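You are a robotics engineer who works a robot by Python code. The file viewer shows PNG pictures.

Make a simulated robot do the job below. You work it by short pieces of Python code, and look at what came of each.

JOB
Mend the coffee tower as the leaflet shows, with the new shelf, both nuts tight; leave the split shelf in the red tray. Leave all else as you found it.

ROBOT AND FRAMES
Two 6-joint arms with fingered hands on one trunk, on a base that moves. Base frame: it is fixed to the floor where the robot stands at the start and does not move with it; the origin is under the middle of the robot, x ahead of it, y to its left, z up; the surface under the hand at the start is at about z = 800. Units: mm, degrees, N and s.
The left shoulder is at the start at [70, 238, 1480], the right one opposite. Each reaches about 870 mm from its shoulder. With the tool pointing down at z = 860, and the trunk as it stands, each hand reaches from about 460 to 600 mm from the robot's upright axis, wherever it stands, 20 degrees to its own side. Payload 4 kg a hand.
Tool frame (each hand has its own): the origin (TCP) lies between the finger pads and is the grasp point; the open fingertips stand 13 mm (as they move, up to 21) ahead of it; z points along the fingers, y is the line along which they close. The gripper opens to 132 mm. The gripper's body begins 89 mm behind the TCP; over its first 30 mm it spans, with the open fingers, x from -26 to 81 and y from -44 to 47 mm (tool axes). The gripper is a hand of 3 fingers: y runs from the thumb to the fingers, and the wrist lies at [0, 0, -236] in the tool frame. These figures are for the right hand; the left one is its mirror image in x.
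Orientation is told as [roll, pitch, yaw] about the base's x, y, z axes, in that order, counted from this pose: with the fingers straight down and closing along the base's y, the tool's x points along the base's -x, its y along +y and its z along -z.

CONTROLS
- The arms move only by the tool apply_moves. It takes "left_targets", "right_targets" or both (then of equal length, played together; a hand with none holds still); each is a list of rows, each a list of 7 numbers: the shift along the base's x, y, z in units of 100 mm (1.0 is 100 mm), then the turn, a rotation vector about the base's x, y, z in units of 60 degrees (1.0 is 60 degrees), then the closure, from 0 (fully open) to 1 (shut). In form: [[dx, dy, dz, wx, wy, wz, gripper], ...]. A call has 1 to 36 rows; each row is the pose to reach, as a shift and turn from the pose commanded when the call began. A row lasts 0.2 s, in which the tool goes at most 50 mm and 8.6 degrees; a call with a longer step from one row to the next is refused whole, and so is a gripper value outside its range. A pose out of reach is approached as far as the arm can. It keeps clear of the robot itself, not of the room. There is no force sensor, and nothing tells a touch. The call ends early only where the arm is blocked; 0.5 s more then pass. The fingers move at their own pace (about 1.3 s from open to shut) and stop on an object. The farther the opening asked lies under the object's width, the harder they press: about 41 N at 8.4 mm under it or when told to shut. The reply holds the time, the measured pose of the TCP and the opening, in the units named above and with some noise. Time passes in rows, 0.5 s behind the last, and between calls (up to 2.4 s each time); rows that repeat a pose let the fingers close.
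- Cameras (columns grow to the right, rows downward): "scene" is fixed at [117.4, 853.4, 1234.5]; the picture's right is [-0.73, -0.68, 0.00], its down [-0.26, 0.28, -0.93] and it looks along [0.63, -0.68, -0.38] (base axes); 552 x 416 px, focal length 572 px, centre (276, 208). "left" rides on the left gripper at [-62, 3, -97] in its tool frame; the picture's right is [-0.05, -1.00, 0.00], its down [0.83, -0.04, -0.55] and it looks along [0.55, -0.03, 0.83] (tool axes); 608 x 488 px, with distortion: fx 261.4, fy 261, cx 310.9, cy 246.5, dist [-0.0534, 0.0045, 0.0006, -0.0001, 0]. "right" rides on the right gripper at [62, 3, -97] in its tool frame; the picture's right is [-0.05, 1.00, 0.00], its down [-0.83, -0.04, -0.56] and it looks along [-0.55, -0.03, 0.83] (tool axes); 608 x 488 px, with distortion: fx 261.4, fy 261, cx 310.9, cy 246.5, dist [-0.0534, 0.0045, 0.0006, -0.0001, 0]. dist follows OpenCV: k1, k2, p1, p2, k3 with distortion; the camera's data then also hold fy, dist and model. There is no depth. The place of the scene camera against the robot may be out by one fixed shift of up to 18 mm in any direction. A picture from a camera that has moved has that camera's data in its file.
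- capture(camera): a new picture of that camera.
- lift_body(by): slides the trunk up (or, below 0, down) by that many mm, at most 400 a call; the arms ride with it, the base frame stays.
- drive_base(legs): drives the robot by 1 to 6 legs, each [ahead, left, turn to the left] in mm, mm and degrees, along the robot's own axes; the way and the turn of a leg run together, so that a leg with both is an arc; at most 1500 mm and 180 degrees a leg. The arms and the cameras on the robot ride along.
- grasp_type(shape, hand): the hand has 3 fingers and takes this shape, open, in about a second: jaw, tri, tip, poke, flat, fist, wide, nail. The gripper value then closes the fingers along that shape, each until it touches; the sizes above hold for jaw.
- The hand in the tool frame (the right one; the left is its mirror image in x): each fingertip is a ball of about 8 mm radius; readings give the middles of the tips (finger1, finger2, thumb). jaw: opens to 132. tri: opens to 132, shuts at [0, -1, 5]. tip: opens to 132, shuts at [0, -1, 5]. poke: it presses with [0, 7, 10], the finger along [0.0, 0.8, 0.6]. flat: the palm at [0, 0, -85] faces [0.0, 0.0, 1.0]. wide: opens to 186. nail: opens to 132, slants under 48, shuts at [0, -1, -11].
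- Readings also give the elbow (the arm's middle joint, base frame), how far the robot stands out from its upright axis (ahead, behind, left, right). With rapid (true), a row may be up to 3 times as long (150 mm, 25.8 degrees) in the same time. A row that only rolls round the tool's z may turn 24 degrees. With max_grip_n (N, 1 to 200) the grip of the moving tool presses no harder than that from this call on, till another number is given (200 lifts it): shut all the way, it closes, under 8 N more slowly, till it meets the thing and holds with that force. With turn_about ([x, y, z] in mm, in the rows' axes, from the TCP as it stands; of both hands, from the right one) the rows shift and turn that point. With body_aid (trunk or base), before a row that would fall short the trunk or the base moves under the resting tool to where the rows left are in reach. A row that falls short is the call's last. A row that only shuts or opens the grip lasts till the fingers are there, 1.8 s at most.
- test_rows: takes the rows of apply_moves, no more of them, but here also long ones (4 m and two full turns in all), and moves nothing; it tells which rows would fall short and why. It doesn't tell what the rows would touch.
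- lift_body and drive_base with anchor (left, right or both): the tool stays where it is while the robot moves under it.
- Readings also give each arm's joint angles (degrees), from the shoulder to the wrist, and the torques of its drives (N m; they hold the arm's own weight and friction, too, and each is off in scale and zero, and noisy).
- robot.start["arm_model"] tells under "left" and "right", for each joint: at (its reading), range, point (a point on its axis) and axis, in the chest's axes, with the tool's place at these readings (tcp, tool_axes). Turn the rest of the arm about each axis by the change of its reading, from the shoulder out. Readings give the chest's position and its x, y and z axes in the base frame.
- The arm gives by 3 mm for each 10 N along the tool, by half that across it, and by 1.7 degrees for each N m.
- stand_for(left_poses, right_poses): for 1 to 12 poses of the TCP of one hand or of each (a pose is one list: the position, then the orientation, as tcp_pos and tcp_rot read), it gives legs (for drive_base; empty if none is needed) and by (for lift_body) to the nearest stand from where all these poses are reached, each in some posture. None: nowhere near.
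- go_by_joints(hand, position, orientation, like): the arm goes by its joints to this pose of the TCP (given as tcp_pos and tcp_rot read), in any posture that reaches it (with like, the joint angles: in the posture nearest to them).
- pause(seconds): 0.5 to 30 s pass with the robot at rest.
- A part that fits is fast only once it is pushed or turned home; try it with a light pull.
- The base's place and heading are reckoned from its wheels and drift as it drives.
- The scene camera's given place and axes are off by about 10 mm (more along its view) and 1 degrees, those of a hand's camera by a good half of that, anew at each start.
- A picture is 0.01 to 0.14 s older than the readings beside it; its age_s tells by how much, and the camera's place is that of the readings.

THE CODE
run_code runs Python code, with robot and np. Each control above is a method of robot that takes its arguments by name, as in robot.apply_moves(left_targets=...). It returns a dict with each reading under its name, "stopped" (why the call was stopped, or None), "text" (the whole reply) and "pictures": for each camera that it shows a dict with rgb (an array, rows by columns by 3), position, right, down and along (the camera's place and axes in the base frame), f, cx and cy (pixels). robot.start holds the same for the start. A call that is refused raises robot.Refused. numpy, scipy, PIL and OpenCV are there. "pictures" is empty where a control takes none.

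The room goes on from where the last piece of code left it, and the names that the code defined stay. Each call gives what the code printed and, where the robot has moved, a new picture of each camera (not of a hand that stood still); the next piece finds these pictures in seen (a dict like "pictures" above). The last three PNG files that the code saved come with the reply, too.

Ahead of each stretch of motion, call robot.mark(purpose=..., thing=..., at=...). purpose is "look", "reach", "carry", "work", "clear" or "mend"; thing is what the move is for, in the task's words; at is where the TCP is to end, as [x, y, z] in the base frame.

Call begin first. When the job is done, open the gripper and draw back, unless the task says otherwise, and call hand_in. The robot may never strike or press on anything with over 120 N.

Request:
begin()

```text
The code runs in /workdir/runs/start0.
clock: 0.0
left_tcp_pos: [568.1, 307.5, 1045.0]
left_tcp_rot: [0.1, 0.2, -0.2]
left_grip_width: 131.8
left_shape: jaw
left_fingertips: [[-12.0, 73.8, 5.6], [11.3, 73.4, 5.1], [0.7, -74.4, 3.7]]
left_joint angles: [29.9, 9.5, 0.0, 76.7, 8.5, -106.7, 87.6]
left_joint torques: [15.34, 2.46, 0.95, 6.58, 0.08, 0.0, -0.03]
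left_elbow: [252.2, 289.8, 1220.5]
right_tcp_pos: [568.5, -128.3, 1009.2]
right_tcp_rot: [0.1, 0.1, -0.1]
right_grip_width: 131.9
right_shape: jaw
right_fingertips: [[11.9, 74.8, 4.8], [-12.3, 74.4, 5.4], [0.0, -75.3, 3.3]]
right_joint angles: [29.7, -13.6, 0.0, 69.2, -11.9, -99.3, -85.1]
right_joint torques: [14.16, -3.66, -0.06, 6.53, -0.01, -0.04, 0.02]
right_elbow: [254.1, -164.3, 1223.6]
trunk travel left (down, up): [-925.0, 15.0]
robot x, y, heading: [0.9, 1.8, 0.1]
stands out: [655.0, 235.0, 391.0, 303.0]
chest position: [3.4, 0.9, 1480.0]
chest axes: [[1.0, 0.0, -0.003], [0.0, 1.0, -0.0006], [0.003, 0.0006, 1.0]]
at 0 s; pictures: scene, right, left
```

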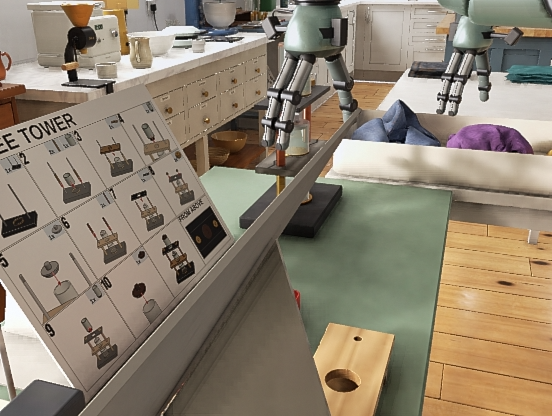

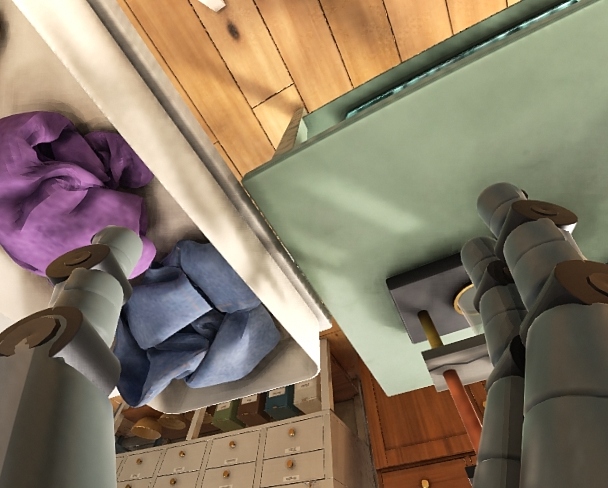

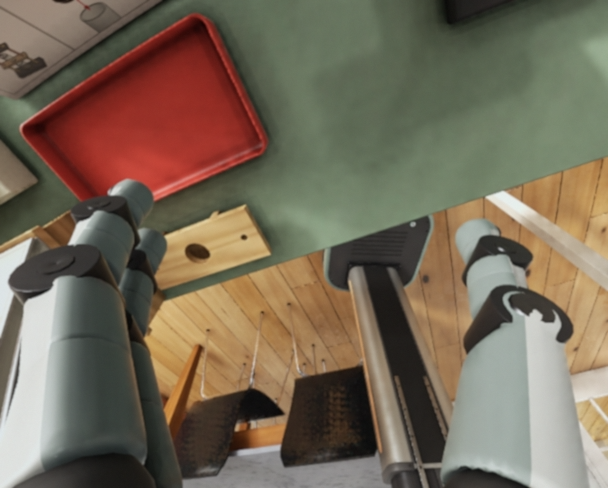

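```python
from PIL import Image
import cv2, json
print(robot.start.keys())
P=robot.start['pictures']
for k,v in P.items():
    print(k,{a:b for a,b in v.items() if a!='rgb'})
print(robot.start['arm_model'])
def save(name,img,box=None,s=3):
    im=Image.fromarray(img)
    if box: im=im.crop(box)
    im=im.resize((int(im.width*s),int(im.height*s)),Image.BICUBIC)
    im.save(name)
save('a.png',P['scene']['rgb'],(0,70,250,416),4)
save('b.png',P['scene']['rgb'],(220,40,400,260),5)
save('c.png',P['right']['rgb'],None,2)
```

```text
dict_keys(['stopped', 'text', 'clock', 'left_tcp_pos', 'left_tcp_rot', 'left_grip_width', 'left_shape', 'left_fingertips', 'left_joint angles', 'left_joint torques', 'left_elbow', 'right_tcp_pos', 'right_tcp_rot', 'right_grip_width', 'right_shape', 'right_fingertips', 'right_joint angles', 'right_joint torques', 'right_elbow', 'trunk travel left (down, up)', 'robot x, y, heading', 'stands out', 'chest position', 'chest axes', 'pictures', 'arm_model'])
scene {'position': array([ 117.4,  853.4, 1234.5]), 'right': array([-0.733 , -0.6803,  0.    ]), 'down': array([-0.2559,  0.2757, -0.9266]), 'along': array([ 0.6303, -0.6791, -0.3762]), 'f': 571.5, 'cx': 276.0, 'cy': 208.0, 'age_s': 0.102}
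right {'position': array([ 507.8, -124.6, 1106. ]), 'right': array([ 5.170e-02,  9.986e-01, -5.000e-04]), 'down': array([ 0.8316, -0.0428,  0.5538]), 'along': array([ 0.5531, -0.029 , -0.8326]), 'f': 261.4, 'cx': 310.9, 'cy': 246.5, 'fy': 261.0, 'dist': array([-0.0534,  0.0045,  0.0006, -0.0001,  0.    ]), 'model': 'radial', 'age_s': 0.09}
left {'position': array([ 629.2,  311.7, 1142.2]), 'right': array([ 5.060e-02, -9.987e-01,  1.000e-04]), 'down': array([-0.8302, -0.0421,  0.5559]), 'along': array([-0.5552, -0.0281, -0.8312]), 'f': 261.4, 'cx': 310.9, 'cy': 246.5, 'fy': 261.0, 'dist': array([-0.0534,  0.0045,  0.0006, -0.0001,  0.    ]), 'model': 'radial', 'age_s': 0.094}
{'left': {'at': [29.92, 9.47, 0.0, 76.75, 8.54, -106.72, 87.64], 'range': [[-66.0, 170.0], [-23.0, 147.0], [0.0, 0.0], [2.0, 144.0], [-164.0, 164.0], [-115.0, 115.0], [-172.0, 172.0]], 'point': [[65.5, 167.0, 0.7], [65.5, 236.8, 0.8], [113.1, 252.7, -81.3], [249.9, 289.7, -257.8], [354.9, 298.3, -256.5], [559.8, 306.3, -193.8], [560.1, 306.4, -248.8]], 'axis': [[0.0, -1.0, -0.0006], [0.8652, -0.0003, 0.5014], [0.0, 0.0, 0.0], [0.0825, -0.9863, -0.1429], [-0.9556, -0.0375, -0.2924], [0.0395, -0.9992, -0.0008], [-0.0048, -0.001, 1.0]], 'slides': [False, False, False, False, False, False, False], 'tcp': [561.0, 306.6, -430.1], 'tool_axes': [[-1.0, 0.0016, -0.0048], [0.0016, 1.0, 0.001], [0.0048, 0.001, -1.0]]}, 'right': {'at': [29.71, -13.62, 0.0, 69.2, -11.94, -99.3, -85.1], 'range': [[-66.0, 170.0], [-23.0, 147.0], [0.0, 0.0], [2.0, 144.0], [-164.0, 164.0], [-115.0, 115.0], [-172.0, 172.0]], 'point': [[65.5, -168.7, 0.5], [65.5, -238.5, 0.5], [112.1, -215.9, -80.5], [246.7, -162.9, -254.7], [350.2, -147.9, -266.7], [560.9, -130.0, -231.0], [561.2, -129.9, -286.0]], 'axis': [[0.0, -1.0, -0.0006], [-0.8671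, 0.0003, -0.4982], [0.0, 0.0, 0.0], [0.1173, -0.9718, -0.2047], [0.9825, 0.0835, 0.1665], [0.0848, -0.9964, -0.0006], [0.0048, 0.001, -1.0]], 'slides': [False, False, False, False, False, False, False], 'tcp': [562.1, -129.7, -467.3], 'tool_axes': [[-1.0, 0.0007, -0.0048], [0.0006, 1.0, 0.0011], [0.0048, 0.001, -1.0]]}}
at 0 s; pictures: a.png, b.png, c.png
```

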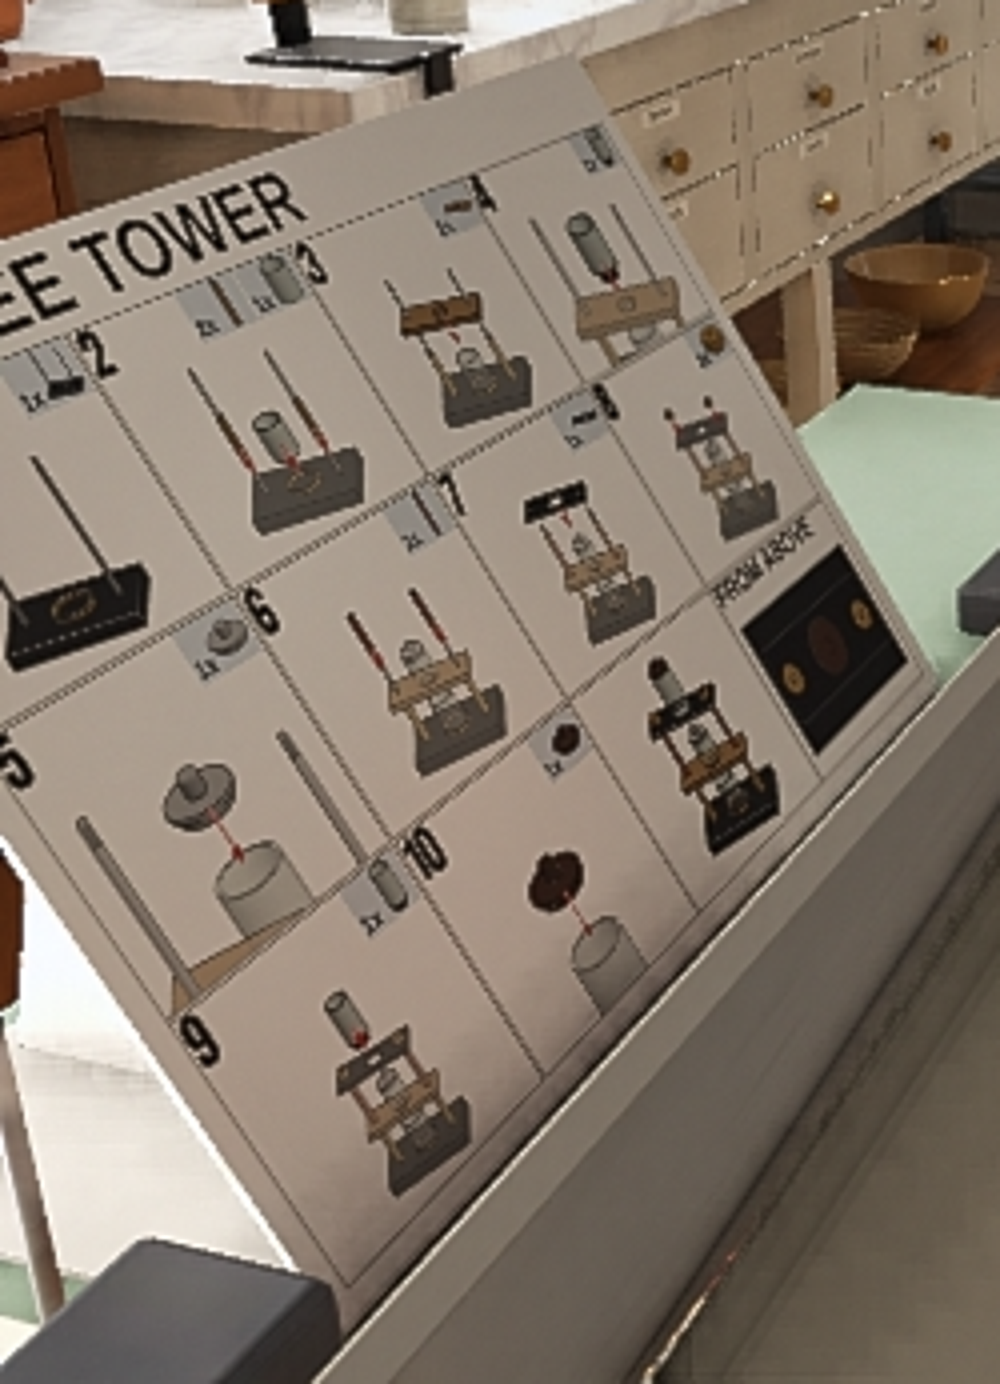

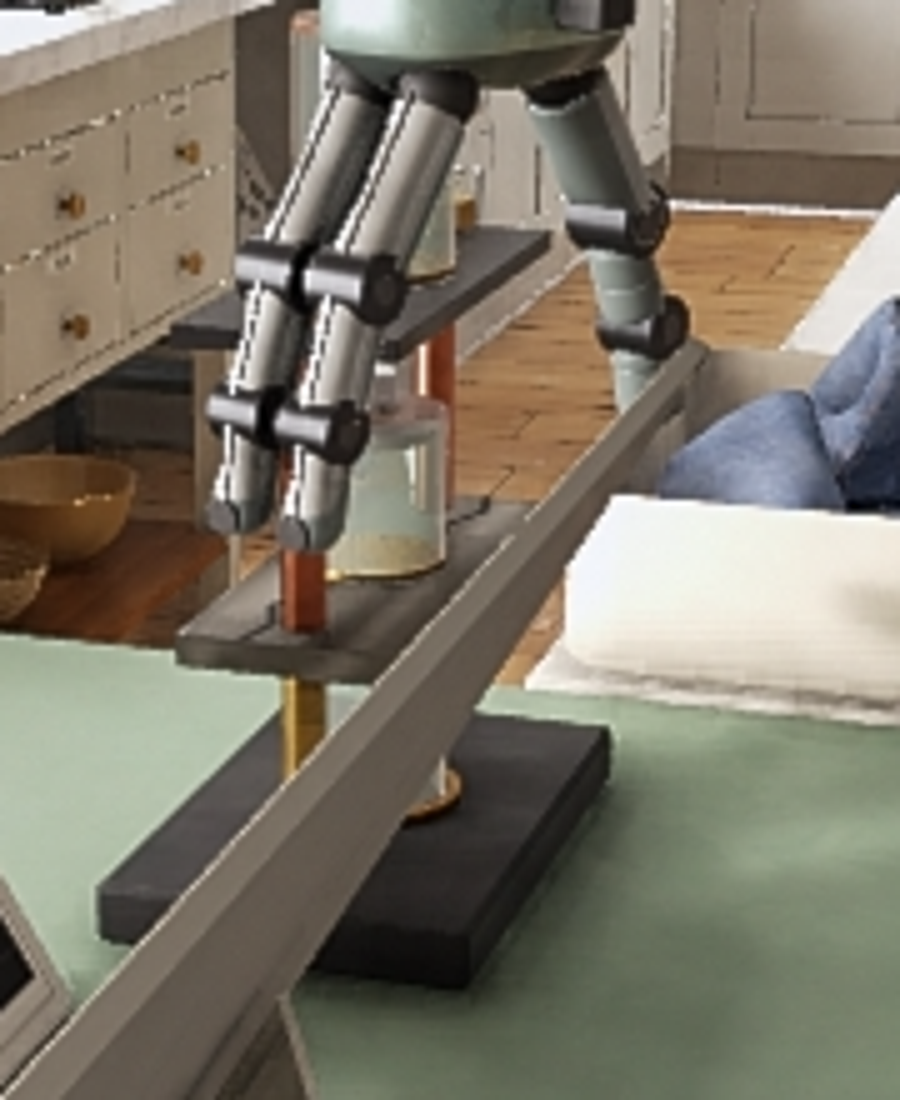

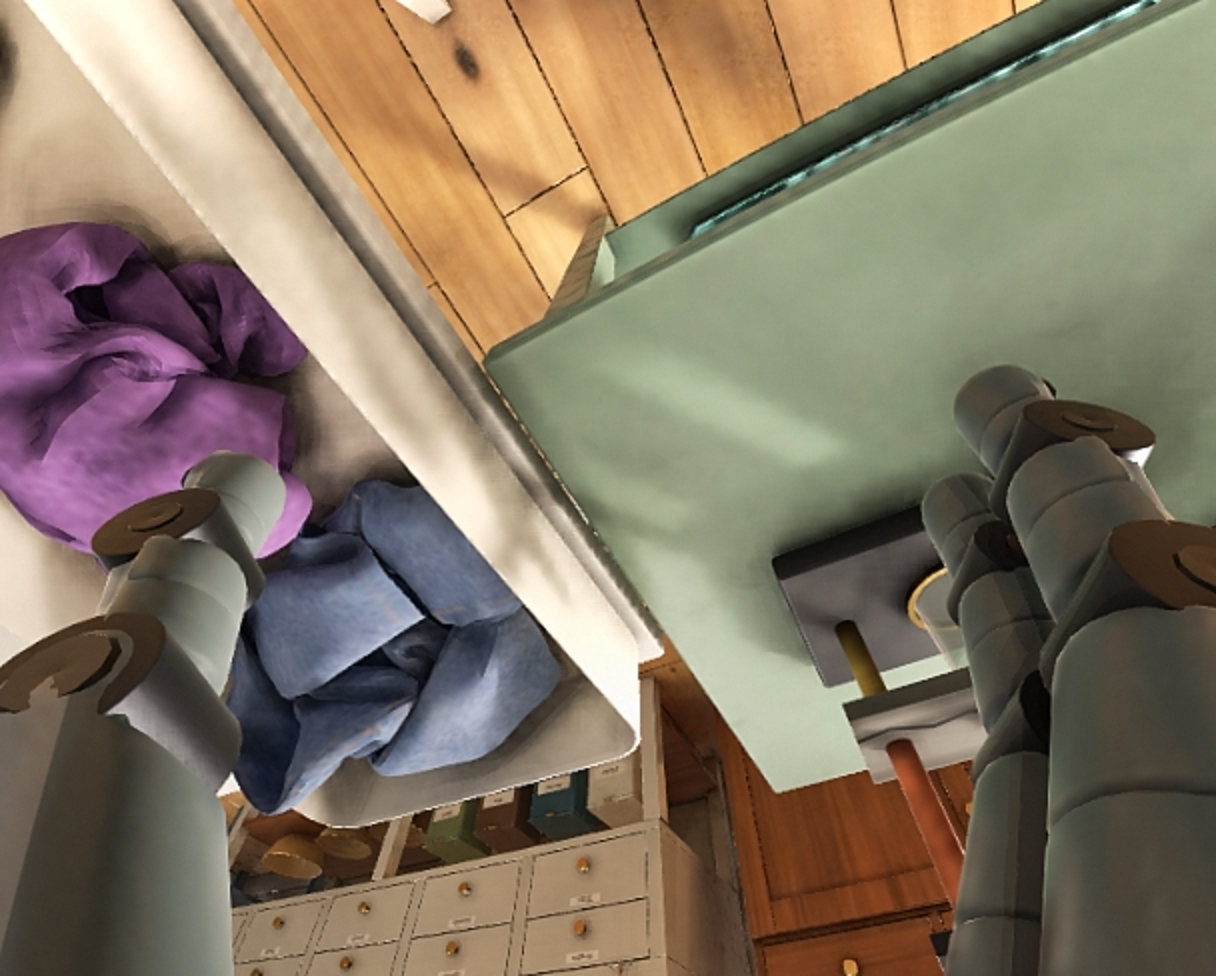

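```python
def ray(c,u,v):
    if 'dist' in c:
        K=np.array([[c['f'],0,c['cx']],[0,c['fy'],c['cy']],[0,0,1]])
        x,y=cv2.undistortPointsIter(np.array([[[u,v]]],float),K,np.array(c['dist']),None,None,(cv2.TERM_CRITERIA_COUNT,50,0))[0,0]
    else:
        x=(u-c['cx'])/c['f'];y=(v-c['cy'])/c['f']
    d=x*np.array(c['right'])+y*np.array(c['down'])+np.array(c['along'])
    return np.array(c['position'],float),d/np.linalg.norm(d)
def onz(c,u,v,z):
    o,d=ray(c,u,v); return o+d*(z-o[2])/d[2]
def proj(c,p):
    p=np.atleast_2d(np.array(p,float))-np.array(c['position'])
    x=p@np.array(c['right']);y=p@np.array(c['down']);z=p@np.array(c['along'])
    x=x/z;y=y/z
    if 'dist' in c:
        k1,k2,p1,p2,k3=c['dist'];r=x*x+y*y;f=1+k1*r+k2*r*r+k3*r**3
        x,y=x*f+2*p1*x*y+p2*(r+2*x*x),y*f+p1*(r+2*y*y)+2*p2*x*y
        return np.stack([c['f']*x+c['cx'],c['fy']*y+c['cy']],1)
    return np.stack([c['f']*x+c['cx'],c['f']*y+c['cy']],1)
def tri(obs):
    A=np.zeros((3,3));b=np.zeros(3)
    rs=[ray(*o) for o in obs]
    for o,d in rs:
        M=np.eye(3)-np.outer(d,d);A+=M;b+=M@o
    p=np.linalg.solve(A,b)
    return p,[round(float(np.linalg.norm(np.cross(p-o,d))),1) for o,d in rs]
np.set_printoptions(precision=1,suppress=True)
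S,L,R=P['scene'],P['left'],P['right']
print('base corner top (near right)',tri([(S,220+610/5,40+728/5),(R,774/2,557/2)]))
print('shelf hole',tri([(S,220+437/5,40+500/5),(R,900/2,745/2)]))
print('new shelf small hole',tri([(S,358,339),(L,243,238)]))
print('new shelf big hole',tri([(S,343,381),(L,198,253)]))
for n,c,u,v in [('tablecorner',R,243,180),('tc2',R,387,395),('tedge',R,600,8),('tedgeL',L,607,157),('tedgeL2',L,165,298),('tray',L,200,14),('tray',L,266,150),('tray',L,20,128),('baseL',L,450,25),('S base',S,313,237),('S base',S,342,196),('S base',S,240,228),('Stab',S,451,193),('Stab',S,423,415),('leaf',L,18,97),('leaf',L,160,0),('leafS',S,234,243)]:
    print(n,onz(c,u,v,800))
save('a.png',L['rgb'],None,2)
save('b.png',S['rgb'],None,2.5)
```

```text
base corner top (near right) (array([751.2, -31.4, 839. ]), [7.1, 7.1])
shelf hole (array([804.5,  23.5, 939.7]), [0.3, 0.3])
new shelf small hole (array([431.4, 388.5, 843.8]), [8.9, 8.9])
new shelf big hole (array([401.9, 456.4, 841.3]), [8.5, 8.5])
tablecorner [ 610.2 -212.3  800. ]
tc2 [1137.7   21.1  800. ]
tedge [455.9 149.4 800. ]
tedgeL [568.5 -96.2 800. ]
tedgeL2 [272.2 564.4 800. ]
tray [680.8 427.7 800. ]
tray [545.5 364.7 800. ]
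tray [565.3 682.5 800. ]
baseL [685.8 169.5 800. ]
S base [702.4 125.3 800. ]
S base [788.5 -76.5 800. ]
S base [827.2 187.1 800. ]
Stab [ 626.8 -251.3  800. ]
Stab [330.5 393.  800. ]
leaf [601.3 666.  800. ]
leaf [691.8 466.9 800. ]
leafS [788.3 239.  800. ]
at 0 s; pictures: a.png, b.png
```

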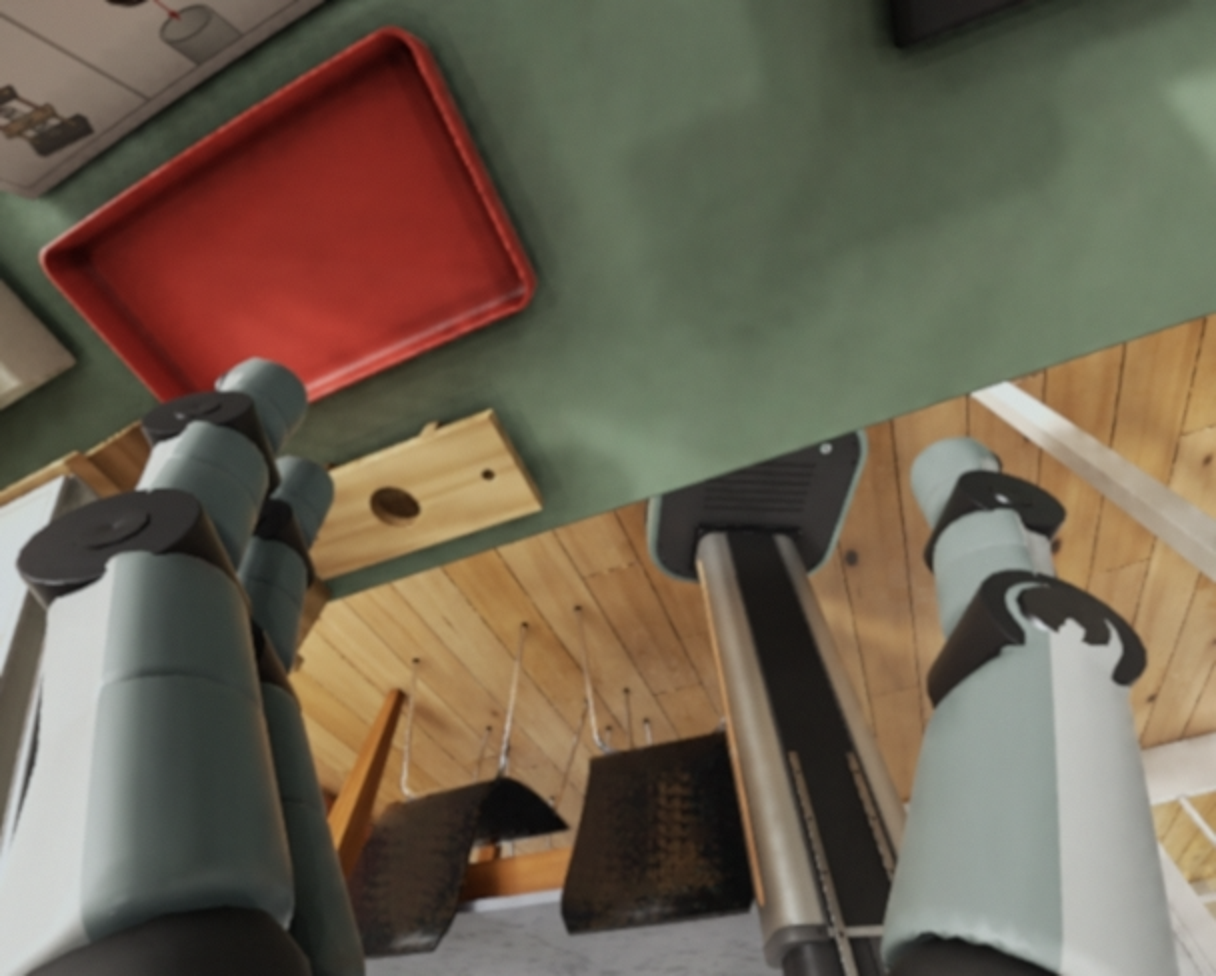

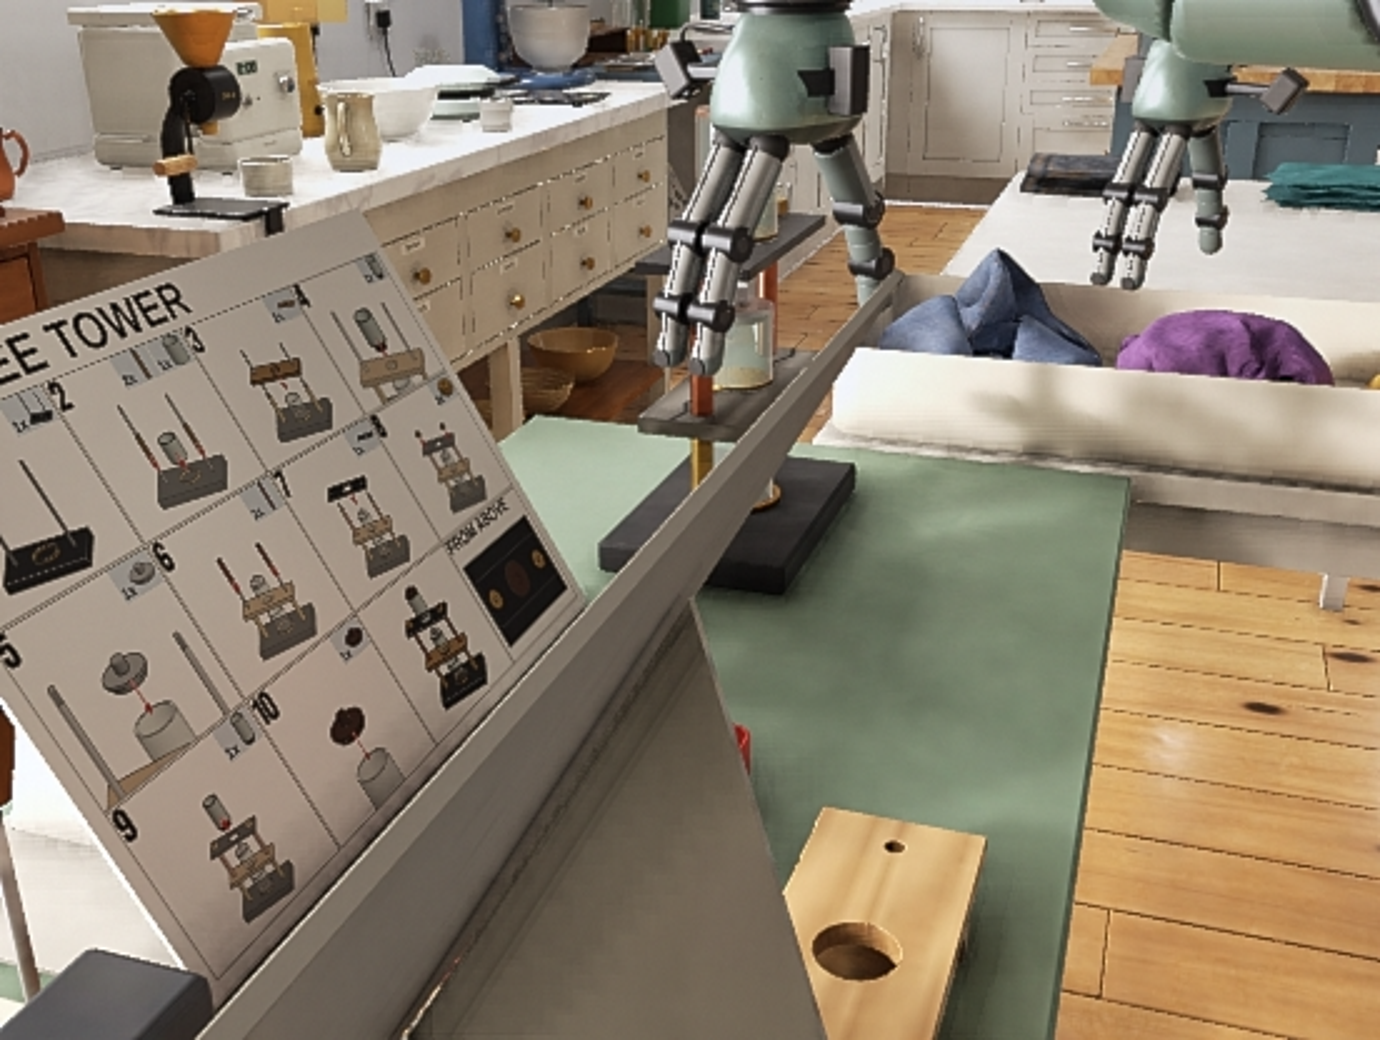

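```python
from scipy.spatial.transform import Rotation as Rot
from scipy.optimize import least_squares
AM=robot.start['arm_model']
R0=np.diag([-1.,1.,-1.])
def rpy2R(r): return Rot.from_euler('xyz',r,degrees=True).as_matrix()@R0
def R2rpy(M): return Rot.from_matrix(M@R0.T).as_euler('xyz',degrees=True)
def fk(h,q,full=False):
    m=AM[h];Rm=np.eye(3);t=np.zeros(3);pts=[]
    for i in range(7):
        p=np.array(m['point'][i]);pts.append(Rm@p+t)
        a=np.array(m['axis'][i])
        if np.linalg.norm(a)<.5: continue
        Ri=Rot.from_rotvec(a/np.linalg.norm(a)*np.radians(q[i]-m['at'][i])).as_matrix()
        t=Rm@(p-Ri@p)+t;Rm=Rm@Ri
    P_=Rm@np.array(m['tcp'])+t;M=Rm@np.array(m['tool_axes']).T
    return (P_,M,pts) if full else (P_,M)
IDX=[0,1,3,4,5,6]
def ik(h,p,M,q0=None):
    m=AM[h];q0=np.array(m['at'] if q0 is None else q0,float)
    lo=np.array([m['range'][i][0] for i in IDX]);hi=np.array([m['range'][i][1] for i in IDX])
    def f(x):
        q=np.zeros(7);q[IDX]=x;a,b=fk(h,q)
        return np.r_[a-p,Rot.from_matrix(b@M.T).as_rotvec()*300]
    r=least_squares(f,np.clip(q0[IDX],lo+.01,hi-.01),bounds=(lo,hi),max_nfev=60)
    q=np.zeros(7);q[IDX]=r.x
    return q,np.linalg.norm(r.fun)
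for h,y in (('right',-120),('right',0),('right',-300)):
  print(h,y)
  for z in (830,900,950,1050,1120,1180,1220):
    s=''
    for x in range(300,700,30):
        q,e=ik(h,np.array([x,y,z-1490.]),rpy2R([0,0,0]))
        s+=(' %4d'%x if e<1.5 else '    .')
    print(z,s)
for yaw in (-90,0,90,170):
    print(yaw,ik('right',np.array([580,-120,1050-1490.]),rpy2R([0,0,yaw])),ik('left',np.array([580,120,1050-1490.]),rpy2R([0,0,yaw])))
for z in (150,250,350): print(onz(L,430,217,z),onz(L,326,250,z),onz(L,330,285,z))
print(robot.test_rows(right_targets=[[-1,0,-1.5,0,0,0,0],[-1.5,0,-1.5,0,0,0,0],[-2,0,-1.5,0,0,0,0],[-2.5,0,-1.5,0,0,0,0]])['text'])
```

```text
right -120
830   300  330  360  390  420  450  480  510    .    .    .    .    .    .
900     .  330  360  390  420  450  480  510  540  570    .    .    .    .
950     .    .    .  390  420  450  480  510  540  570  600    .    .    .
1050     .    .    .    .    .    .  480  510  540  570  600  630  660    .
1120     .    .    .    .    .    .    .    .    .  570  600  630  660    .
1180     .    .    .    .    .    .    .    .    .    .    .  630  660  690
1220     .    .    .    .    .    .    .    .    .    .    .    .  660  690
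right 0
830     .    .    .    .    .    .  480    .    .    .    .    .    .    .
900     .    .    .    .    .    .    .    .  540    .    .    .    .    .
950     .    .    .    .    .    .    .    .    .  570    .    .    .    .
1050     .    .    .    .    .    .    .    .    .    .    .    .    .    .
1120     .    .    .    .    .    .    .    .    .    .    .    .    .    .
1180     .    .    .    .    .    .    .    .    .    .    .    .    .    .
1220     .    .    .    .    .    .    .    .    .    .    .    .    .    .
right -300
830   300  330  360  390  420  450  480  510  540    .    .    .    .    .
900   300  330  360  390  420  450  480  510  540  570    .    .    .    .
950   300  330  360  390  420  450  480  510  540  570  600    .    .    .
1050   300  330  360  390  420  450  480  510  540  570  600  630  660    .
1120     .    .    .    .    .    .    .    .    .  570  600  630  660    .
1180     .    .    .    .    .    .    .    .    .    .    .  630  660  690
1220     .    .    .    .    .    .    .    .    .    .    .    .  660  690
-90 (array([  34.6,  -14.4,    0. ,   66. ,  -12. , -101.4,    5.9]), np.float64(2.6446701851875943e-13)) (array([  34.6,  -14.2,    0. ,   66.1,  -11.9, -101.4,    5.8]), np.float64(3.4624683788596206e-13))
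0 (array([  34.6,  -14.4,    0. ,   66. ,  -12. , -101.4,  -84.1]), np.float64(3.7932255215361804e-14)) (array([  34.6,  -14.2,    0. ,   66.1,  -11.9, -101.4,   95.8]), np.float64(3.3115921179489565e-13))
90 (array([  35.7,  -14.5,    0. ,   64. ,  -12.1, -100.9, -172. ]), np.float64(9.58604836992641)) (array([  28.1,  -15. ,    0. ,   77.8,  -14.8, -103.6,  172. ]), np.float64(64.62025832462747))
170 (array([  46.5,  -23. ,    0. ,    2. ,  -68.9,  -44.5, -172. ]), np.float64(281.1520068268996)) (array([  12.2,  -23. ,    0. ,  120. ,  -45.8, -115. ,  172. ]), np.float64(409.6045659964399))
[ 144.9 -224.8  150. ] [-49.4 207.7 150. ] [-263.7  169.5  150. ]
[ 193.7 -170.8  250. ] [ 19.  218.2 250. ] [-173.7  183.8  250. ]
[ 242.5 -116.7  350. ] [ 87.4 228.6 350. ] [-83.7 198.1 350. ]
right hand would fall short: row 1, 2, 3, 4 (row 1: the arm would meet the robot's body; short by 170.0 mm and 0.0 degrees; no clear posture reaches the last pose from here; it does with the base 71.0 mm ahead and 71.0 to the left; it does with the tool turned by [15.0, 0.0, 0.0] degrees about the base axes; with body_aid the robot looks for a place from which the rows are in reach)
right fingertips at the last pose, as now bent (base frame): [[305.0, -55.0, 854.0], [329.0, -55.0, 854.0], [317.0, -204.0, 855.0]]
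at 0 s; pictures: scene
```

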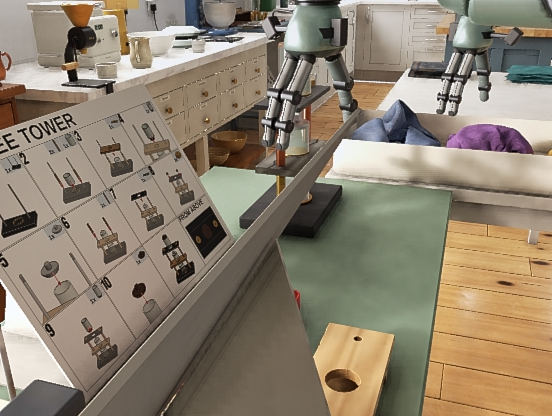

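```python
import time
st=robot.start
p0=np.array(st['right_tcp_pos'])
t0=time.time()
for z in (900,980,1050,1120,1180):
  for y in (-80,-120,-160,-200,-260,-340,-420):
    s=''
    for x in (330,380,430,480,530,580,630):
        q,e=ik('right',np.array([x-3,y,z-1480.]),rpy2R([0,0,0]))
        if e>3: s+='    .';continue
        a=(np.array([560,-260,1009])-p0)/100; b=(np.array([x,y,z])-p0)/100
        r=robot.test_rows(right_targets=[[*a,0,0,0,0],[*b,0,0,0,0]])
        s+=('    B' if 'body' in r['text'].split('no clear')[0] and 'short' in r['text'] else '    s' if 'fall short' in r['text'] else ' %4d'%x)
    print(z,y,s)
print(time.time()-t0,r['text'],r.keys())
```

```text
900 -80     .    .    B    B    B  580    .
900 -120     .    B    B    B    B  580    .
900 -160     B    B    B  480  530  580    .
900 -200   330  380  430  480  530  580    .
900 -260   330  380  430  480  530  580    .
900 -340   330  380  430  480  530  580    .
900 -420   330  380  430  480  530    .    .
980 -80     .    .    .    .    B    B  630
980 -120     .    .    B    B    B  580  630
980 -160     B    B    B    B  530  580  630
980 -200     B  380  430  480  530  580  630
980 -260   330  380  430  480  530  580  630
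980 -340   330  380  430  480  530  580  630
980 -420   330  380  430  480  530  580    .
1050 -80     .    .    .    .    B    B  630
1050 -120     .    .    .    B    B  580  630
1050 -160     .    B    B    B  530  580  630
1050 -200     .    .    .  480  530  580  630
1050 -260     .    .    .  480  530  580  630
1050 -340   330  380  430  480  530  580  630
1050 -420   330  380  430  480  530  580  630
1120 -80     .    .    .    .    .    B  630
1120 -120     .    .    .    .    .  580  630
1120 -160     .    .    .    .    .    s  630
1120 -200     .    .    .    .    .    .  630
1120 -260     .    .    .    .    .    .  630
1120 -340     B    .    .    .    .  580  630
1120 -420     .  380  430  480  530  580  630
1180 -80     .    .    .    .    .    .  630
1180 -120     .    .    .    .    .    .  630
1180 -160     .    .    .    .    .    .    .
1180 -200     .    .    .    .    .    .    .
1180 -260     .    .    .    .    .    .    .
1180 -340     B    .    .    .    .    .  630
1180 -420     .    B    .    .    .    .  630
19.278154850006104 every row is in reach
right fingertips at the last pose, as now bent (base frame): [[616.0, -347.0, 1175.0], [640.0, -347.0, 1175.0], [628.0, -496.0, 1176.0]] dict_keys(['stopped', 'text', 'every row is in reach', 'right fingertips at the last pose, as now bent (base frame)', 'pictures'])
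at 0 s; pictures: scene
```

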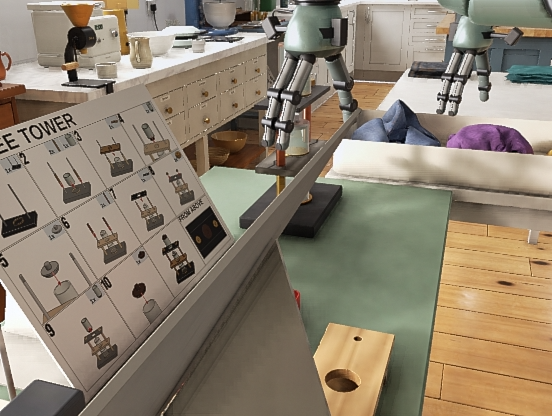

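```python
def adj(c,x):
    c=dict(c);Rm=Rot.from_rotvec(np.radians(x[3:6])).as_matrix()
    c['position']=np.array(c['position'])+x[:3]
    for k in('right','down','along'): c[k]=Rm@np.array(c[k])
    return c
obs=[('bNR',[(0,342,185.6),(2,387,278.5)]),('tNR',[(0,451.5,191),(2,243,180)]),('tFR',[(0,213,166),(2,387.5,396)]),
('bNLb',[(0,313.5,237.5),(1,450,23)]),('s1',[(0,330,323),(1,245,205)]),('s2',[(0,394,335),(1,271,255)]),('h1',[(0,358,339),(1,243.5,237.5)]),('h2',[(0,343,380),(1,197.5,253)])]
cams=[S,L,R]
X0=np.concatenate([tri([(cams[i],u,v) for i,u,v in o])[0] for n,o in obs])
def f(x):
    cs=[adj(cams[i],x[6*i:6*i+6]) for i in range(3)];X=x[18:].reshape(-1,3);r=[]
    for (n,o),p in zip(obs,X):
        for i,u,v in o: r+=list((proj(cs[i],p)[0]-[u,v])/.8)
    r+=list(x[:3]/12)+list(x[3:6]/.8)
    for i in(1,2): r+=list(x[6*i:6*i+3]/4)+list(x[6*i+3:6*i+6]/.5)
    r+=[(X[1,2]-X[2,2])/1,(X[1,2]-X[3,2])/1]+[(X[4,2]-X[j,2])/1 for j in(5,6,7)]
    return np.array(r)
r=least_squares(f,np.r_[np.zeros(18),X0]);print(r.cost,r.x[:18].reshape(3,6))
th=np.radians(23.5);nU=np.array([np.cos(th),np.sin(th),0]);nV=np.array([-np.sin(th),np.cos(th),0])
def uv(p): return np.array([p@nU,p@nV,p[2]])
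for (n,o),p in zip(obs,r.x[18:].reshape(-1,3)): print(n,p,uv(p))
S1=adj(S,r.x[:6]);L1=adj(L,r.x[6:12]);R1=adj(R,r.x[12:18]);zt=r.x[18:].reshape(-1,3)[1,2]
zb=r.x[20]
for n,c,u,v,z in [('bFL',S1,239.6,218,zb),('bNL',S1,313.5,227.5,zb),('bFR',R1,411.5,343,zb),('rodR',R1,422,313,zb),('tray',L1,200,14,zt+25),('tray',L1,268,147,zt+25),('tray',L1,20,128,zt+25),('leaf',L1,18,97,zt),('leaf',S1,234,243,zt),('edge',L1,607,157,zt),('edge',L1,165,298,zt)]:
    p=onz(c,u,v,z);print(n,p,uv(p))
def onvert(c,u,v,xy):
    o,d=ray(c,u,v);t=((np.array(xy)-o[:2])@d[:2])/(d[:2]@d[:2]);return o+t*d
bNL=onz(S1,313.5,227.5,zb);bFL=onz(S1,239.6,218,zb);bNR=r.x[18:21]
cen=(bFL+bNR)/2;print(cen,uv(cen))
for n,u,v,dv in [('shelf top',280,165.5,80),('plate top at jar',306,95,0),('jar top?',281,44,0),('cup top',298,121,0),('cup bot',298,153,0)]:
    print(n,onvert(S1,u,v,(cen+dv*nV)[:2]))
```

```text
17.265118200068333 [[-11.2  17.9   0.5   0.6  -0.3   0.1]
 [ -5.3  -4.3  -2.5  -0.4   0.2  -0. ]
 [  6.6   2.3   2.4   0.2   0.6  -0.6]]
bNR [760.4 -28.8 826.3] [ 685.9 -329.6  826.3]
tNR [ 610.7 -208.6  806.1] [ 476.8 -434.8  806.1]
tFR [1121.5   13.4  806.5] [1033.8 -434.9  806.5]
bNLb [679.7 166.2 806. ] [ 689.6 -118.6  806. ]
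s1 [475.1 383.2 829.4] [588.5 162.  829.4]
s2 [399.5 352.7 829.9] [507.  164.1 829.9]
h1 [427.  389.4 829.9] [546.9 186.8 829.9]
h2 [396.4 460.1 829.4] [547.  263.9 829.4]
bFL [804.4 224.2 826.3] [ 827.1 -115.1  826.3]
bNL [678.  167.9 826.3] [ 688.7 -116.4  826.3]
bFR [907.4  28.2 826.3] [ 843.4 -336.   826.3]
rodR [832.8  33.  826.3] [ 776.9 -301.8  826.3]
tray [669.6 409.4 831.1] [777.3 108.5 831.1]
tray [551.1 350.6 831.1] [645.2 101.7 831.1]
tray [566.1 637.2 831.1] [773.3 358.6 831.1]
leaf [596.3 647.9 806.1] [805.2 356.4 806.1]
leaf [767.4 273.9 806.1] [813.  -54.8 806.1]
edge [563.  -96.4 806.1] [ 477.8 -312.9  806.1]
edge [276.  551.  806.1] [472.8 395.2 806.1]
[782.4  97.7 826.3] [ 756.5 -222.4  826.3]
shelf top [751.8 172.3 924.4]
plate top at jar [ 767.4   85.1 1032.4]
jar top? [ 800.5  114.3 1121.3]
cup top [778.3  94.1 984.9]
cup bot [778.1  94.  924. ]
at 0 s; pictures: none, as the robot has not moved
```

```python
def W(u,v,z): return u*nU+v*nV+np.array([0,0,z])
def Rz(a): return Rot.from_euler('z',a,degrees=True).as_matrix()
def ikst(h,p,M,stand,zc,q0=None):
    x,y,hd=stand
    pr=Rz(-hd)@(np.array(p)-[x,y,0])-[3,0,zc]
    q,e=ik(h,pr,Rz(-hd)@M,q0);return q,e,pr
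res=[]
Mt=rpy2R([0,0,23.5-180])
qn=[30,10,0,70,8,-100,-60]
for u0,v0,hr in [(190,0,-43),(150,0,-35),(170,-40,-35),(150,-80,-30),(130,-120,-25),(190,40,-40),(150,-40,-38),(170,0,-45),(200,60,-50),(140,-100,-33)]:
    b=W(u0,v0,0);stand=(b[0],b[1],23.5+hr)
    print('stand',u0,v0,hr,np.array(stand))
    for n,p,zc in [('rodL hi',W(760,-147,1150),1495),('rodR hi',W(760,-301,1150),1495),('jar',W(760,-224,1135),1495),('rodR nut',W(760,-301,1000),1495),('shelf',W(760,-224,918),1440),('tray',W(712,232,830),1400),('new',W(547,264,822),1400)]:
        q,e,pr=ikst('left',p,Mt,stand,zc,qn);print('   ',n,pr[:2].round(),q.round(),round(e,1))
```

```text
stand 190 0 -43 [174.2  75.8 -19.5]
    rodL hi [514. 281.] [  24.   11.    0.   97.   13. -115.  -45.] 45.8
    rodR hi [619. 169.] [  46.   -8.    0.   65.   -6. -112.  -43.] 0.0
    jar [567. 225.] [  35.   -2.    0.   81.   -2. -115.  -47.] 13.3
    rodR nut [619. 169.] [ 44.  -7.   0.  42.  -5. -86. -42.] 0.0
    shelf [567. 225.] [ 30.  -1.   0.  61.  -1. -91. -46.] 0.0
    tray [221. 526.] [-45.  66.   0.  96.  61. -48. -39.] 0.0
    new [ 78. 437.] [-66.  58.   0. 112.  33. -42. -18.] 15.8
stand 150 0 -35 [137.6  59.8 -11.5]
    rodL hi [581. 229.] [  39.   -1.    0.   77.   -1. -115.  -55.] 14.7
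    rodR hi [669. 103.] [ 63. -13.   0.  32.  -6. -96. -44.] 0.0
    jar [625. 166.] [  47.   -8.    0.   61.   -6. -108.  -51.] 0.0
    rodR nut [669. 103.] [ 61. -12.   0.  11.  -6. -69. -43.] 25.8
    shelf [625. 166.] [ 49.  -7.   0.  27.  -4. -76. -49.] 0.0
    tray [324. 512.] [-17.  48.   0.  86.  49. -71. -58.] 0.0
    new [171. 444.] [-53.  59.   0. 110.  43. -50. -32.] 0.0
stand 170 -40 -35 [171.9  31.1 -11.5]
    rodL hi [542. 251.] [  30.    3.    0.   88.    3. -115.  -55.] 37.0
    rodR hi [630. 125.] [  50.  -13.    0.   58.   -8. -108.  -48.] 0.0
    jar [586. 188.] [  38.   -7.    0.   76.   -6. -115.  -53.] 0.0
    rodR nut [630. 125.] [ 51. -11.   0.  28.  -7. -80. -46.] 0.0
    shelf [586. 188.] [ 35.  -5.   0.  53.  -4. -88. -52.] 0.0
    tray [285. 534.] [-26.  55.   0.  88.  56. -63. -57.] 0.0
    new [131. 465.] [-65.  69.   0. 109.  42. -37. -24.] 0.0
stand 150 -80 -30 [169.5 -13.6  -6.5]
    rodL hi [559. 247.] [  34.    2.    0.   83.    2. -115.  -60.] 28.0
    rodR hi [636. 114.] [  51.  -13.    0.   54.   -9. -106.  -52.] 0.0
    jar [597. 180.] [  41.   -7.    0.   72.   -6. -113.  -58.] 0.0
    rodR nut [636. 114.] [ 58. -11.   0.  14.  -6. -73. -49.] 0.0
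    shelf [597. 180.] [ 38.  -6.   0.  47.  -5. -86. -56.] 0.0
    tray [328. 551.] [-14.  50.   0.  79.  53. -69. -69.] 0.0
    new [169. 496.] [-57.  69.   0. 103.  53. -39. -40.] 0.0
stand 130 -120 -25 [167.1 -58.2  -1.5]
    rodL hi [579. 242.] [  38.    1.    0.   78.    1. -115.  -65.] 15.8
    rodR hi [644. 102.] [  54.  -14.    0.   49.   -8. -104.  -55.] 0.0
    jar [612. 172.] [  44.   -8.    0.   67.   -6. -111.  -62.] 0.0
    rodR nut [644. 102.] [ 60. -12.   0.  11.  -6. -71. -53.] 7.9
    shelf [612. 172.] [ 43.  -6.   0.  38.  -5. -82. -60.] 0.0
    tray [376. 565.] [ -0.  44.   0.  68.  47. -74. -81.] 0.0
    new [213. 524.] [-45.  64.   0.  96.  60. -48. -58.] 0.0
stand 190 40 -40 [158.3 112.4 -16.5]
    rodL hi [554. 223.] [  33.   -2.    0.   85.   -2. -115.  -50.] 30.7
    rodR hi [653. 105.] [  57.  -13.    0.   44.   -7. -102.  -40.] 0.0
    jar [603. 164.] [  42.   -9.    0.   69.   -7. -112.  -47.] 0.0
    rodR nut [653. 105.] [ 60. -12.   0.  11.  -6. -70. -38.] 13.5
    shelf [603. 164.] [ 40.  -7.   0.  43.  -6. -84. -45.] 0.0
    tray [273. 483.] [-30.  53.   0.  98.  50. -65. -43.] 0.0
    new [126. 401.] [-59.  53.   0. 117.  32. -51. -23.] 0.0
stand 150 -40 -38 [153.5  23.1 -14.5]
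    rodL hi [544. 291.] [  31.   10.    0.   87.   10. -115.  -52.] 32.5
    rodR hi [638. 170.] [  50.   -7.    0.   57.   -5. -108.  -48.] 0.0
    jar [591. 231.] [  39.   -1.    0.   75.   -1. -115.  -52.] 0.0
    rodR nut [638. 170.] [ 52.  -6.   0.  27.  -4. -79. -46.] 0.0
    shelf [591. 231.] [ 36.  -1.   0.  52.  -1. -87. -52.] 0.0
    tray [272. 560.] [-29.  59.   0.  85.  61. -59. -57.] 0.0
    new [123. 484.] [-66.  71.   0. 106.  45. -33. -23.] 5.0
stand 170 0 -45 [155.9  67.8 -21.5]
    rodL hi [518. 313.] [  25.   17.    0.   95.   19. -115.  -42.] 38.1
    rodR hi [627. 204.] [  47.   -4.    0.   63.   -3. -111.  -43.] 0.0
    jar [573. 259.] [  36.    3.    0.   80.    3. -115.  -46.] 9.5
    rodR nut [627. 204.] [ 46.  -3.   0.  39.  -2. -85. -43.] 0.0
    shelf [573. 259.] [ 31.   2.   0.  59.   2. -90. -46.] 0.0
    tray [216. 547.] [-47.  69.   0.  93.  66. -45. -41.] 0.0
    new [ 77. 453.] [-66.  60.   0. 110.  36. -39. -17.] 19.8
stand 200 60 -50 [159.5 134.8 -26.5]
    rodL hi [516. 296.] [  24.   14.    0.   96.   16. -115.  -37.] 42.6
    rodR hi [634. 197.] [  49.   -5.    0.   60.   -3. -110.  -38.] 0.0
    jar [575. 246.] [  36.    1.    0.   79.    1. -115.  -40.] 8.7
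    rodR nut [634. 197.] [ 48.  -4.   0.  34.  -3. -83. -37.] 0.0
    shelf [575. 246.] [ 31.   1.   0.  59.   1. -90. -41.] 0.0
    tray [194. 503.] [-53.  70.   0. 102.  57. -43. -23.] 0.0
    new [ 64. 397.] [-66.  49.   0. 117.  25. -47. -12.] 13.7
stand 140 -100 -33 [168.3 -35.9  -9.5]
    rodL hi [543. 298.] [  30.   11.    0.   88.   12. -115.  -57.] 31.9
    rodR hi [626. 169.] [  48.   -8.    0.   62.   -6. -110.  -53.] 0.0
    jar [585. 234.] [  38.   -0.    0.   77.   -0. -115.  -57.] 2.6
    rodR nut [626. 169.] [ 46.  -7.   0.  37.  -5. -84. -52.] 0.0
    shelf [585. 234.] [ 34.  -0.   0.  55.  -0. -89. -57.] 0.0
    tray [296. 590.] [-20.  56.   0.  76.  61. -63. -70.] 0.0
    new [140. 527.] [-66.  76.   0.  99.  58. -28. -37.] 2.8
at 0 s; pictures: none, as the robot has not moved
```

```python
ST={'r':robot.start}; GR={'left':0.,'right':0.}; LOG=[]
def pose(h='left'):
    r=ST['r'];return np.array(r[h+'_tcp_pos'],float),rpy2R(r[h+'_tcp_rot'])
def show(r,h='left'):
    p=np.array(r[h+'_tcp_pos']);print('t',r['clock'],h,'pos',p,'uv',uv(p),'rot',r[h+'_tcp_rot'],'w',r[h+'_grip_width'],'stopped',r['stopped'])
    print('  q',r[h+'_joint angles'],'tq',r[h+'_joint torques'],'tips',r[h+'_fingertips'],'chest',r['chest position'])
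def mkrows(p0,M0,g0,wps,v=40,w=7.5,blend=1.0):
    # wps: (pos,M,grip[,mm per row]); returns rows relative to (p0,M0)
    ts=[0.];Ps=[p0];Ms=[M0];Gs=[g0]
    for wp in wps:
        p,M,g=wp[:3];vv=wp[3] if len(wp)>3 else v
        p=Ps[-1] if p is None else np.array(p,float);M=Ms[-1] if M is None else M;g=Gs[-1] if g is None else g
        a=np.degrees(Rot.from_matrix(M@Ms[-1].T).magnitude())
        ts.append(ts[-1]+max(np.linalg.norm(p-Ps[-1])/vv,a/w,abs(g-Gs[-1])/.2,1e-3));Ps.append(p);Ms.append(M);Gs.append(g)
    from scipy.spatial.transform import Slerp
    sl=Slerp(ts,Rot.from_matrix(np.array(Ms)));Ps=np.array(Ps)
    T=ts[-1];n=int(np.ceil(T+2*blend-1e-6));out=[];prev=np.zeros(3)
    for k in range(1,n+1):
        tc=k*(T+2*blend)/n-blend
        tt=np.clip(tc+np.linspace(-blend,blend,9),0,T)
        p=np.array([np.interp(tt,ts,Ps[:,i]).mean() for i in range(3)]);g=np.interp(tt,ts,Gs).mean()
        M=sl(tt).mean().as_matrix()
        rv=Rot.from_matrix(M@M0.T).as_rotvec();a=np.linalg.norm(rv)
        if a>1e-6:
            alt=rv/a*(a-2*np.pi)
            if np.linalg.norm(alt-prev)<np.linalg.norm(rv-prev): rv=alt
        prev=rv
        out.append([*((p-p0)/100),*(np.degrees(rv)/60),float(np.clip(g,0,1))])
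    return [[float(x) for x in r] for r in out]
def rebase(rows,ref):
    Rr=Rot.from_rotvec(np.radians(np.array(ref[3:6])*60));out=[];prev=np.zeros(3)
    for r in rows:
        rv=(Rot.from_rotvec(np.radians(np.array(r[3:6])*60))*Rr.inv()).as_rotvec();a=np.linalg.norm(rv)
        if a>1e-6:
            alt=rv/a*(a-2*np.pi)
            if np.linalg.norm(alt-prev)<np.linalg.norm(rv-prev): rv=alt
        prev=rv
        out.append([float(x) for x in [*(np.array(r[:3])-ref[:3]),*(np.degrees(rv)/60),r[6]]])
    return out
CMD={}
def go(wps,h='left',v=40,w=7.5,blend=1.0,test=False,quiet=False,**kw):
    p0,M0=CMD.get(h) or pose(h)
    rows=mkrows(p0,M0,GR[h],wps,v,w,blend)
    if test:
        t=robot.test_rows(**{h+'_targets':rows[::int(np.ceil(len(rows)/35))]+[rows[-1]]})['text'];print(len(rows),t);return 'every row' in t
    while rows:
        part=rows[:36];rest=rows[36:]
        r=robot.apply_moves(**{h+'_targets':part},**kw);ST['r']=r;GR[h]=part[-1][6]
        p0=p0+np.array(part[-1][:3])*100;M0=Rot.from_rotvec(np.radians(np.array(part[-1][3:6])*60)).as_matrix()@M0
        CMD[h]=(p0,M0)
        if r['stopped']: CMD.pop(h);print('STOPPED',r['text']);break
        rows=rebase(rest,np.array(part[-1]))
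    if not quiet: show(r,h)
    LOG.append(r);return r
def g4(wd): return float(np.clip(1-wd/132,0,1))
def Myaw(a,tilt=0):
    # a: yaw; tilt: fingers lean away from the camera side (left hand)
    return rpy2R([0,0,a])@Rot.from_euler('y',tilt,degrees=True).as_matrix()
def teststand(u0,v0,hr,items):
    b=W(u0,v0,0);hd=23.5+hr;p0,M0=pose()
    print('stand',u0,v0,hr)
    for n,p,M in items:
        q,e,pr=ikst('left',p,M,(b[0],b[1],hd),1490,qn)
        pr=pr+[3,0,1490];Mr=Rz(-hd)@M
        rv=np.degrees(Rot.from_matrix(Mr@M0.T).as_rotvec())
        if rv[2]>90: rv=rv/np.linalg.norm(rv)*(np.linalg.norm(rv)-360)
        t=robot.test_rows(left_targets=[[0,0,0,0,0,float(rv[2]/60),0],[*((pr-p0)/100),*(rv/60),0]])['text']
        print('  ',n,pr[:2].round(),q.round(),round(e,1),t.split('\n')[0][:130])
Ms=Myaw(23.5-90)
items=[('rodL hi',W(765,-147,1115),Mt),('rodR hi',W(765,-301,1115),Mt),('jar',W(765,-224,1110),Mt),('rodR lo',W(765,-301,975),Mt),('rodR nut',W(765,-301,1035),Mt),('shelf',W(765,-224,918),Ms),('tray',W(700,232,825),Ms),('new',W(547,264,822),Ms),('newhi',W(547,264,950),Ms)]
for s in [(160,-100,-28),(170,-140,-25),(155,-60,-32)]: teststand(*s,items)
print(tri([(S1,400,100),(R1,215,335)]),onz(R1,320,368,880),onz(S1,343,140,880))
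```

```text
stand 160 -100 -28
   rodL hi [556. 243.] [  31.    1.    0.   85.    1. -115.  -62.] 10.4 left hand would fall short: row 2 (row 2: joint 5 at its end (1 is at the shoulder); short by 33.0 mm and 0.0 degrees; no clear po
   rodR hi [629. 107.] [  48.  -14.    0.   55.  -10. -104.  -54.] 0.0 every row is in reach
   jar [592. 175.] [  38.   -8.    0.   73.   -7. -111.  -59.] 0.0 every row is in reach
   rodR lo [629. 107.] [ 58. -12.   0.  11.  -7. -69. -50.] 0.4 every row is in reach
   rodR nut [629. 107.] [ 47. -13.   0.  42.  -9. -90. -52.] 0.0 every row is in reach
   shelf [592. 175.] [ 40.  -6.   0.  34.  -5. -75.  33.] 0.0 every row is in reach
   tray [321. 547.] [ -4.  37.   0.  57.  43. -61.   6.] 0.0 every row is in reach
   new [171. 503.] [-36.  43.   0.  82.  47. -48.  21.] 0.0 every row is in reach
   newhi [171. 503.] [-66.  84.   0. 106.  55. -32.  61.] 20.9 left hand would fall short: row 2 (row 2: the arm can't take that pose from this posture; short by 109.0 mm and 0.0 degrees; no cl
stand 170 -140 -25
   rodL hi [542. 245.] [  28.    1.    0.   88.    1. -115.  -65.] 17.3 left hand would fall short: row 2 (row 2: joint 5 at its end (1 is at the shoulder); short by 39.0 mm and 0.0 degrees; no clear po
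   rodR hi [607. 106.] [  43.  -16.    0.   64.  -12. -107.  -58.] 0.0 every row is in reach
   jar [575. 175.] [  35.   -9.    0.   79.   -8. -114.  -63.] 0.0 left hand would fall short: row 2 (row 2: joint 5 at its end (1 is at the shoulder); short by 10.0 mm and 0.0 degrees; no clear po
   rodR lo [607. 106.] [ 43. -13.   0.  38.  -9. -82. -55.] 0.0 every row is in reach
   rodR nut [607. 106.] [ 41. -14.   0.  53. -11. -95. -56.] 0.0 every row is in reach
   shelf [575. 175.] [ 34.  -6.   0.  45.  -5. -79.  30.] 0.0 every row is in reach
   tray [323. 561.] [ -2.  37.   0.  53.  44. -60.   0.] 0.0 every row is in reach
   new [171. 525.] [-35.  44.   0.  79.  51. -47.  14.] 0.0 every row is in reach
   newhi [171. 525.] [-66.  85.   0. 102.  62. -29.  50.] 24.0 left hand would fall short: row 2 (row 2: the arm can't take that pose from this posture; short by 122.0 mm and 0.0 degrees; no cl
stand 155 -60 -32
   rodL hi [563. 249.] [  33.    2.    0.   83.    2. -115.  -58.] 6.4 left hand would fall short: row 2 (row 2: joint 5 at its end (1 is at the shoulder); short by 26.0 mm and 0.0 degrees; no clear po
   rodR hi [645. 119.] [  52.  -12.    0.   48.   -8. -101.  -50.] 0.0 every row is in reach
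   jar [604. 184.] [  40.   -7.    0.   69.   -5. -110.  -56.] 0.0 every row is in reach
   rodR lo [645. 119.] [ 58. -10.   0.  11.  -6. -69. -47.] 10.3 left hand would fall short: row 2 (row 2: the arm is stretched; short by 6.0 mm and 0.0 degrees; the last pose is in reach with th
   rodR nut [645. 119.] [ 53. -11.   0.  32.  -7. -85. -48.] 0.0 every row is in reach
   shelf [604. 184.] [ 46.  -5.   0.  24.  -4. -70.  37.] 0.0 every row is in reach
   tray [307. 536.] [ -8.  37.   0.  62.  43. -61.  13.] 0.0 every row is in reach
   new [161. 482.] [-39.  41.   0.  86.  44. -48.  28.] 0.0 every row is in reach
   newhi [161. 482.] [-66.  82.   0. 110.  48. -35.  70.] 20.7 left hand would fall short: row 2 (row 2: the arm can't take that pose from this posture; short by 106.0 mm and 0.0 degrees; no cl
(array([ 737.5, -223.4,  959.9]), [25.3, 25.3]) [ 883.4 -131.   880. ] [ 862.4 -160.9  880. ]
at 0 s; pictures: scene
```

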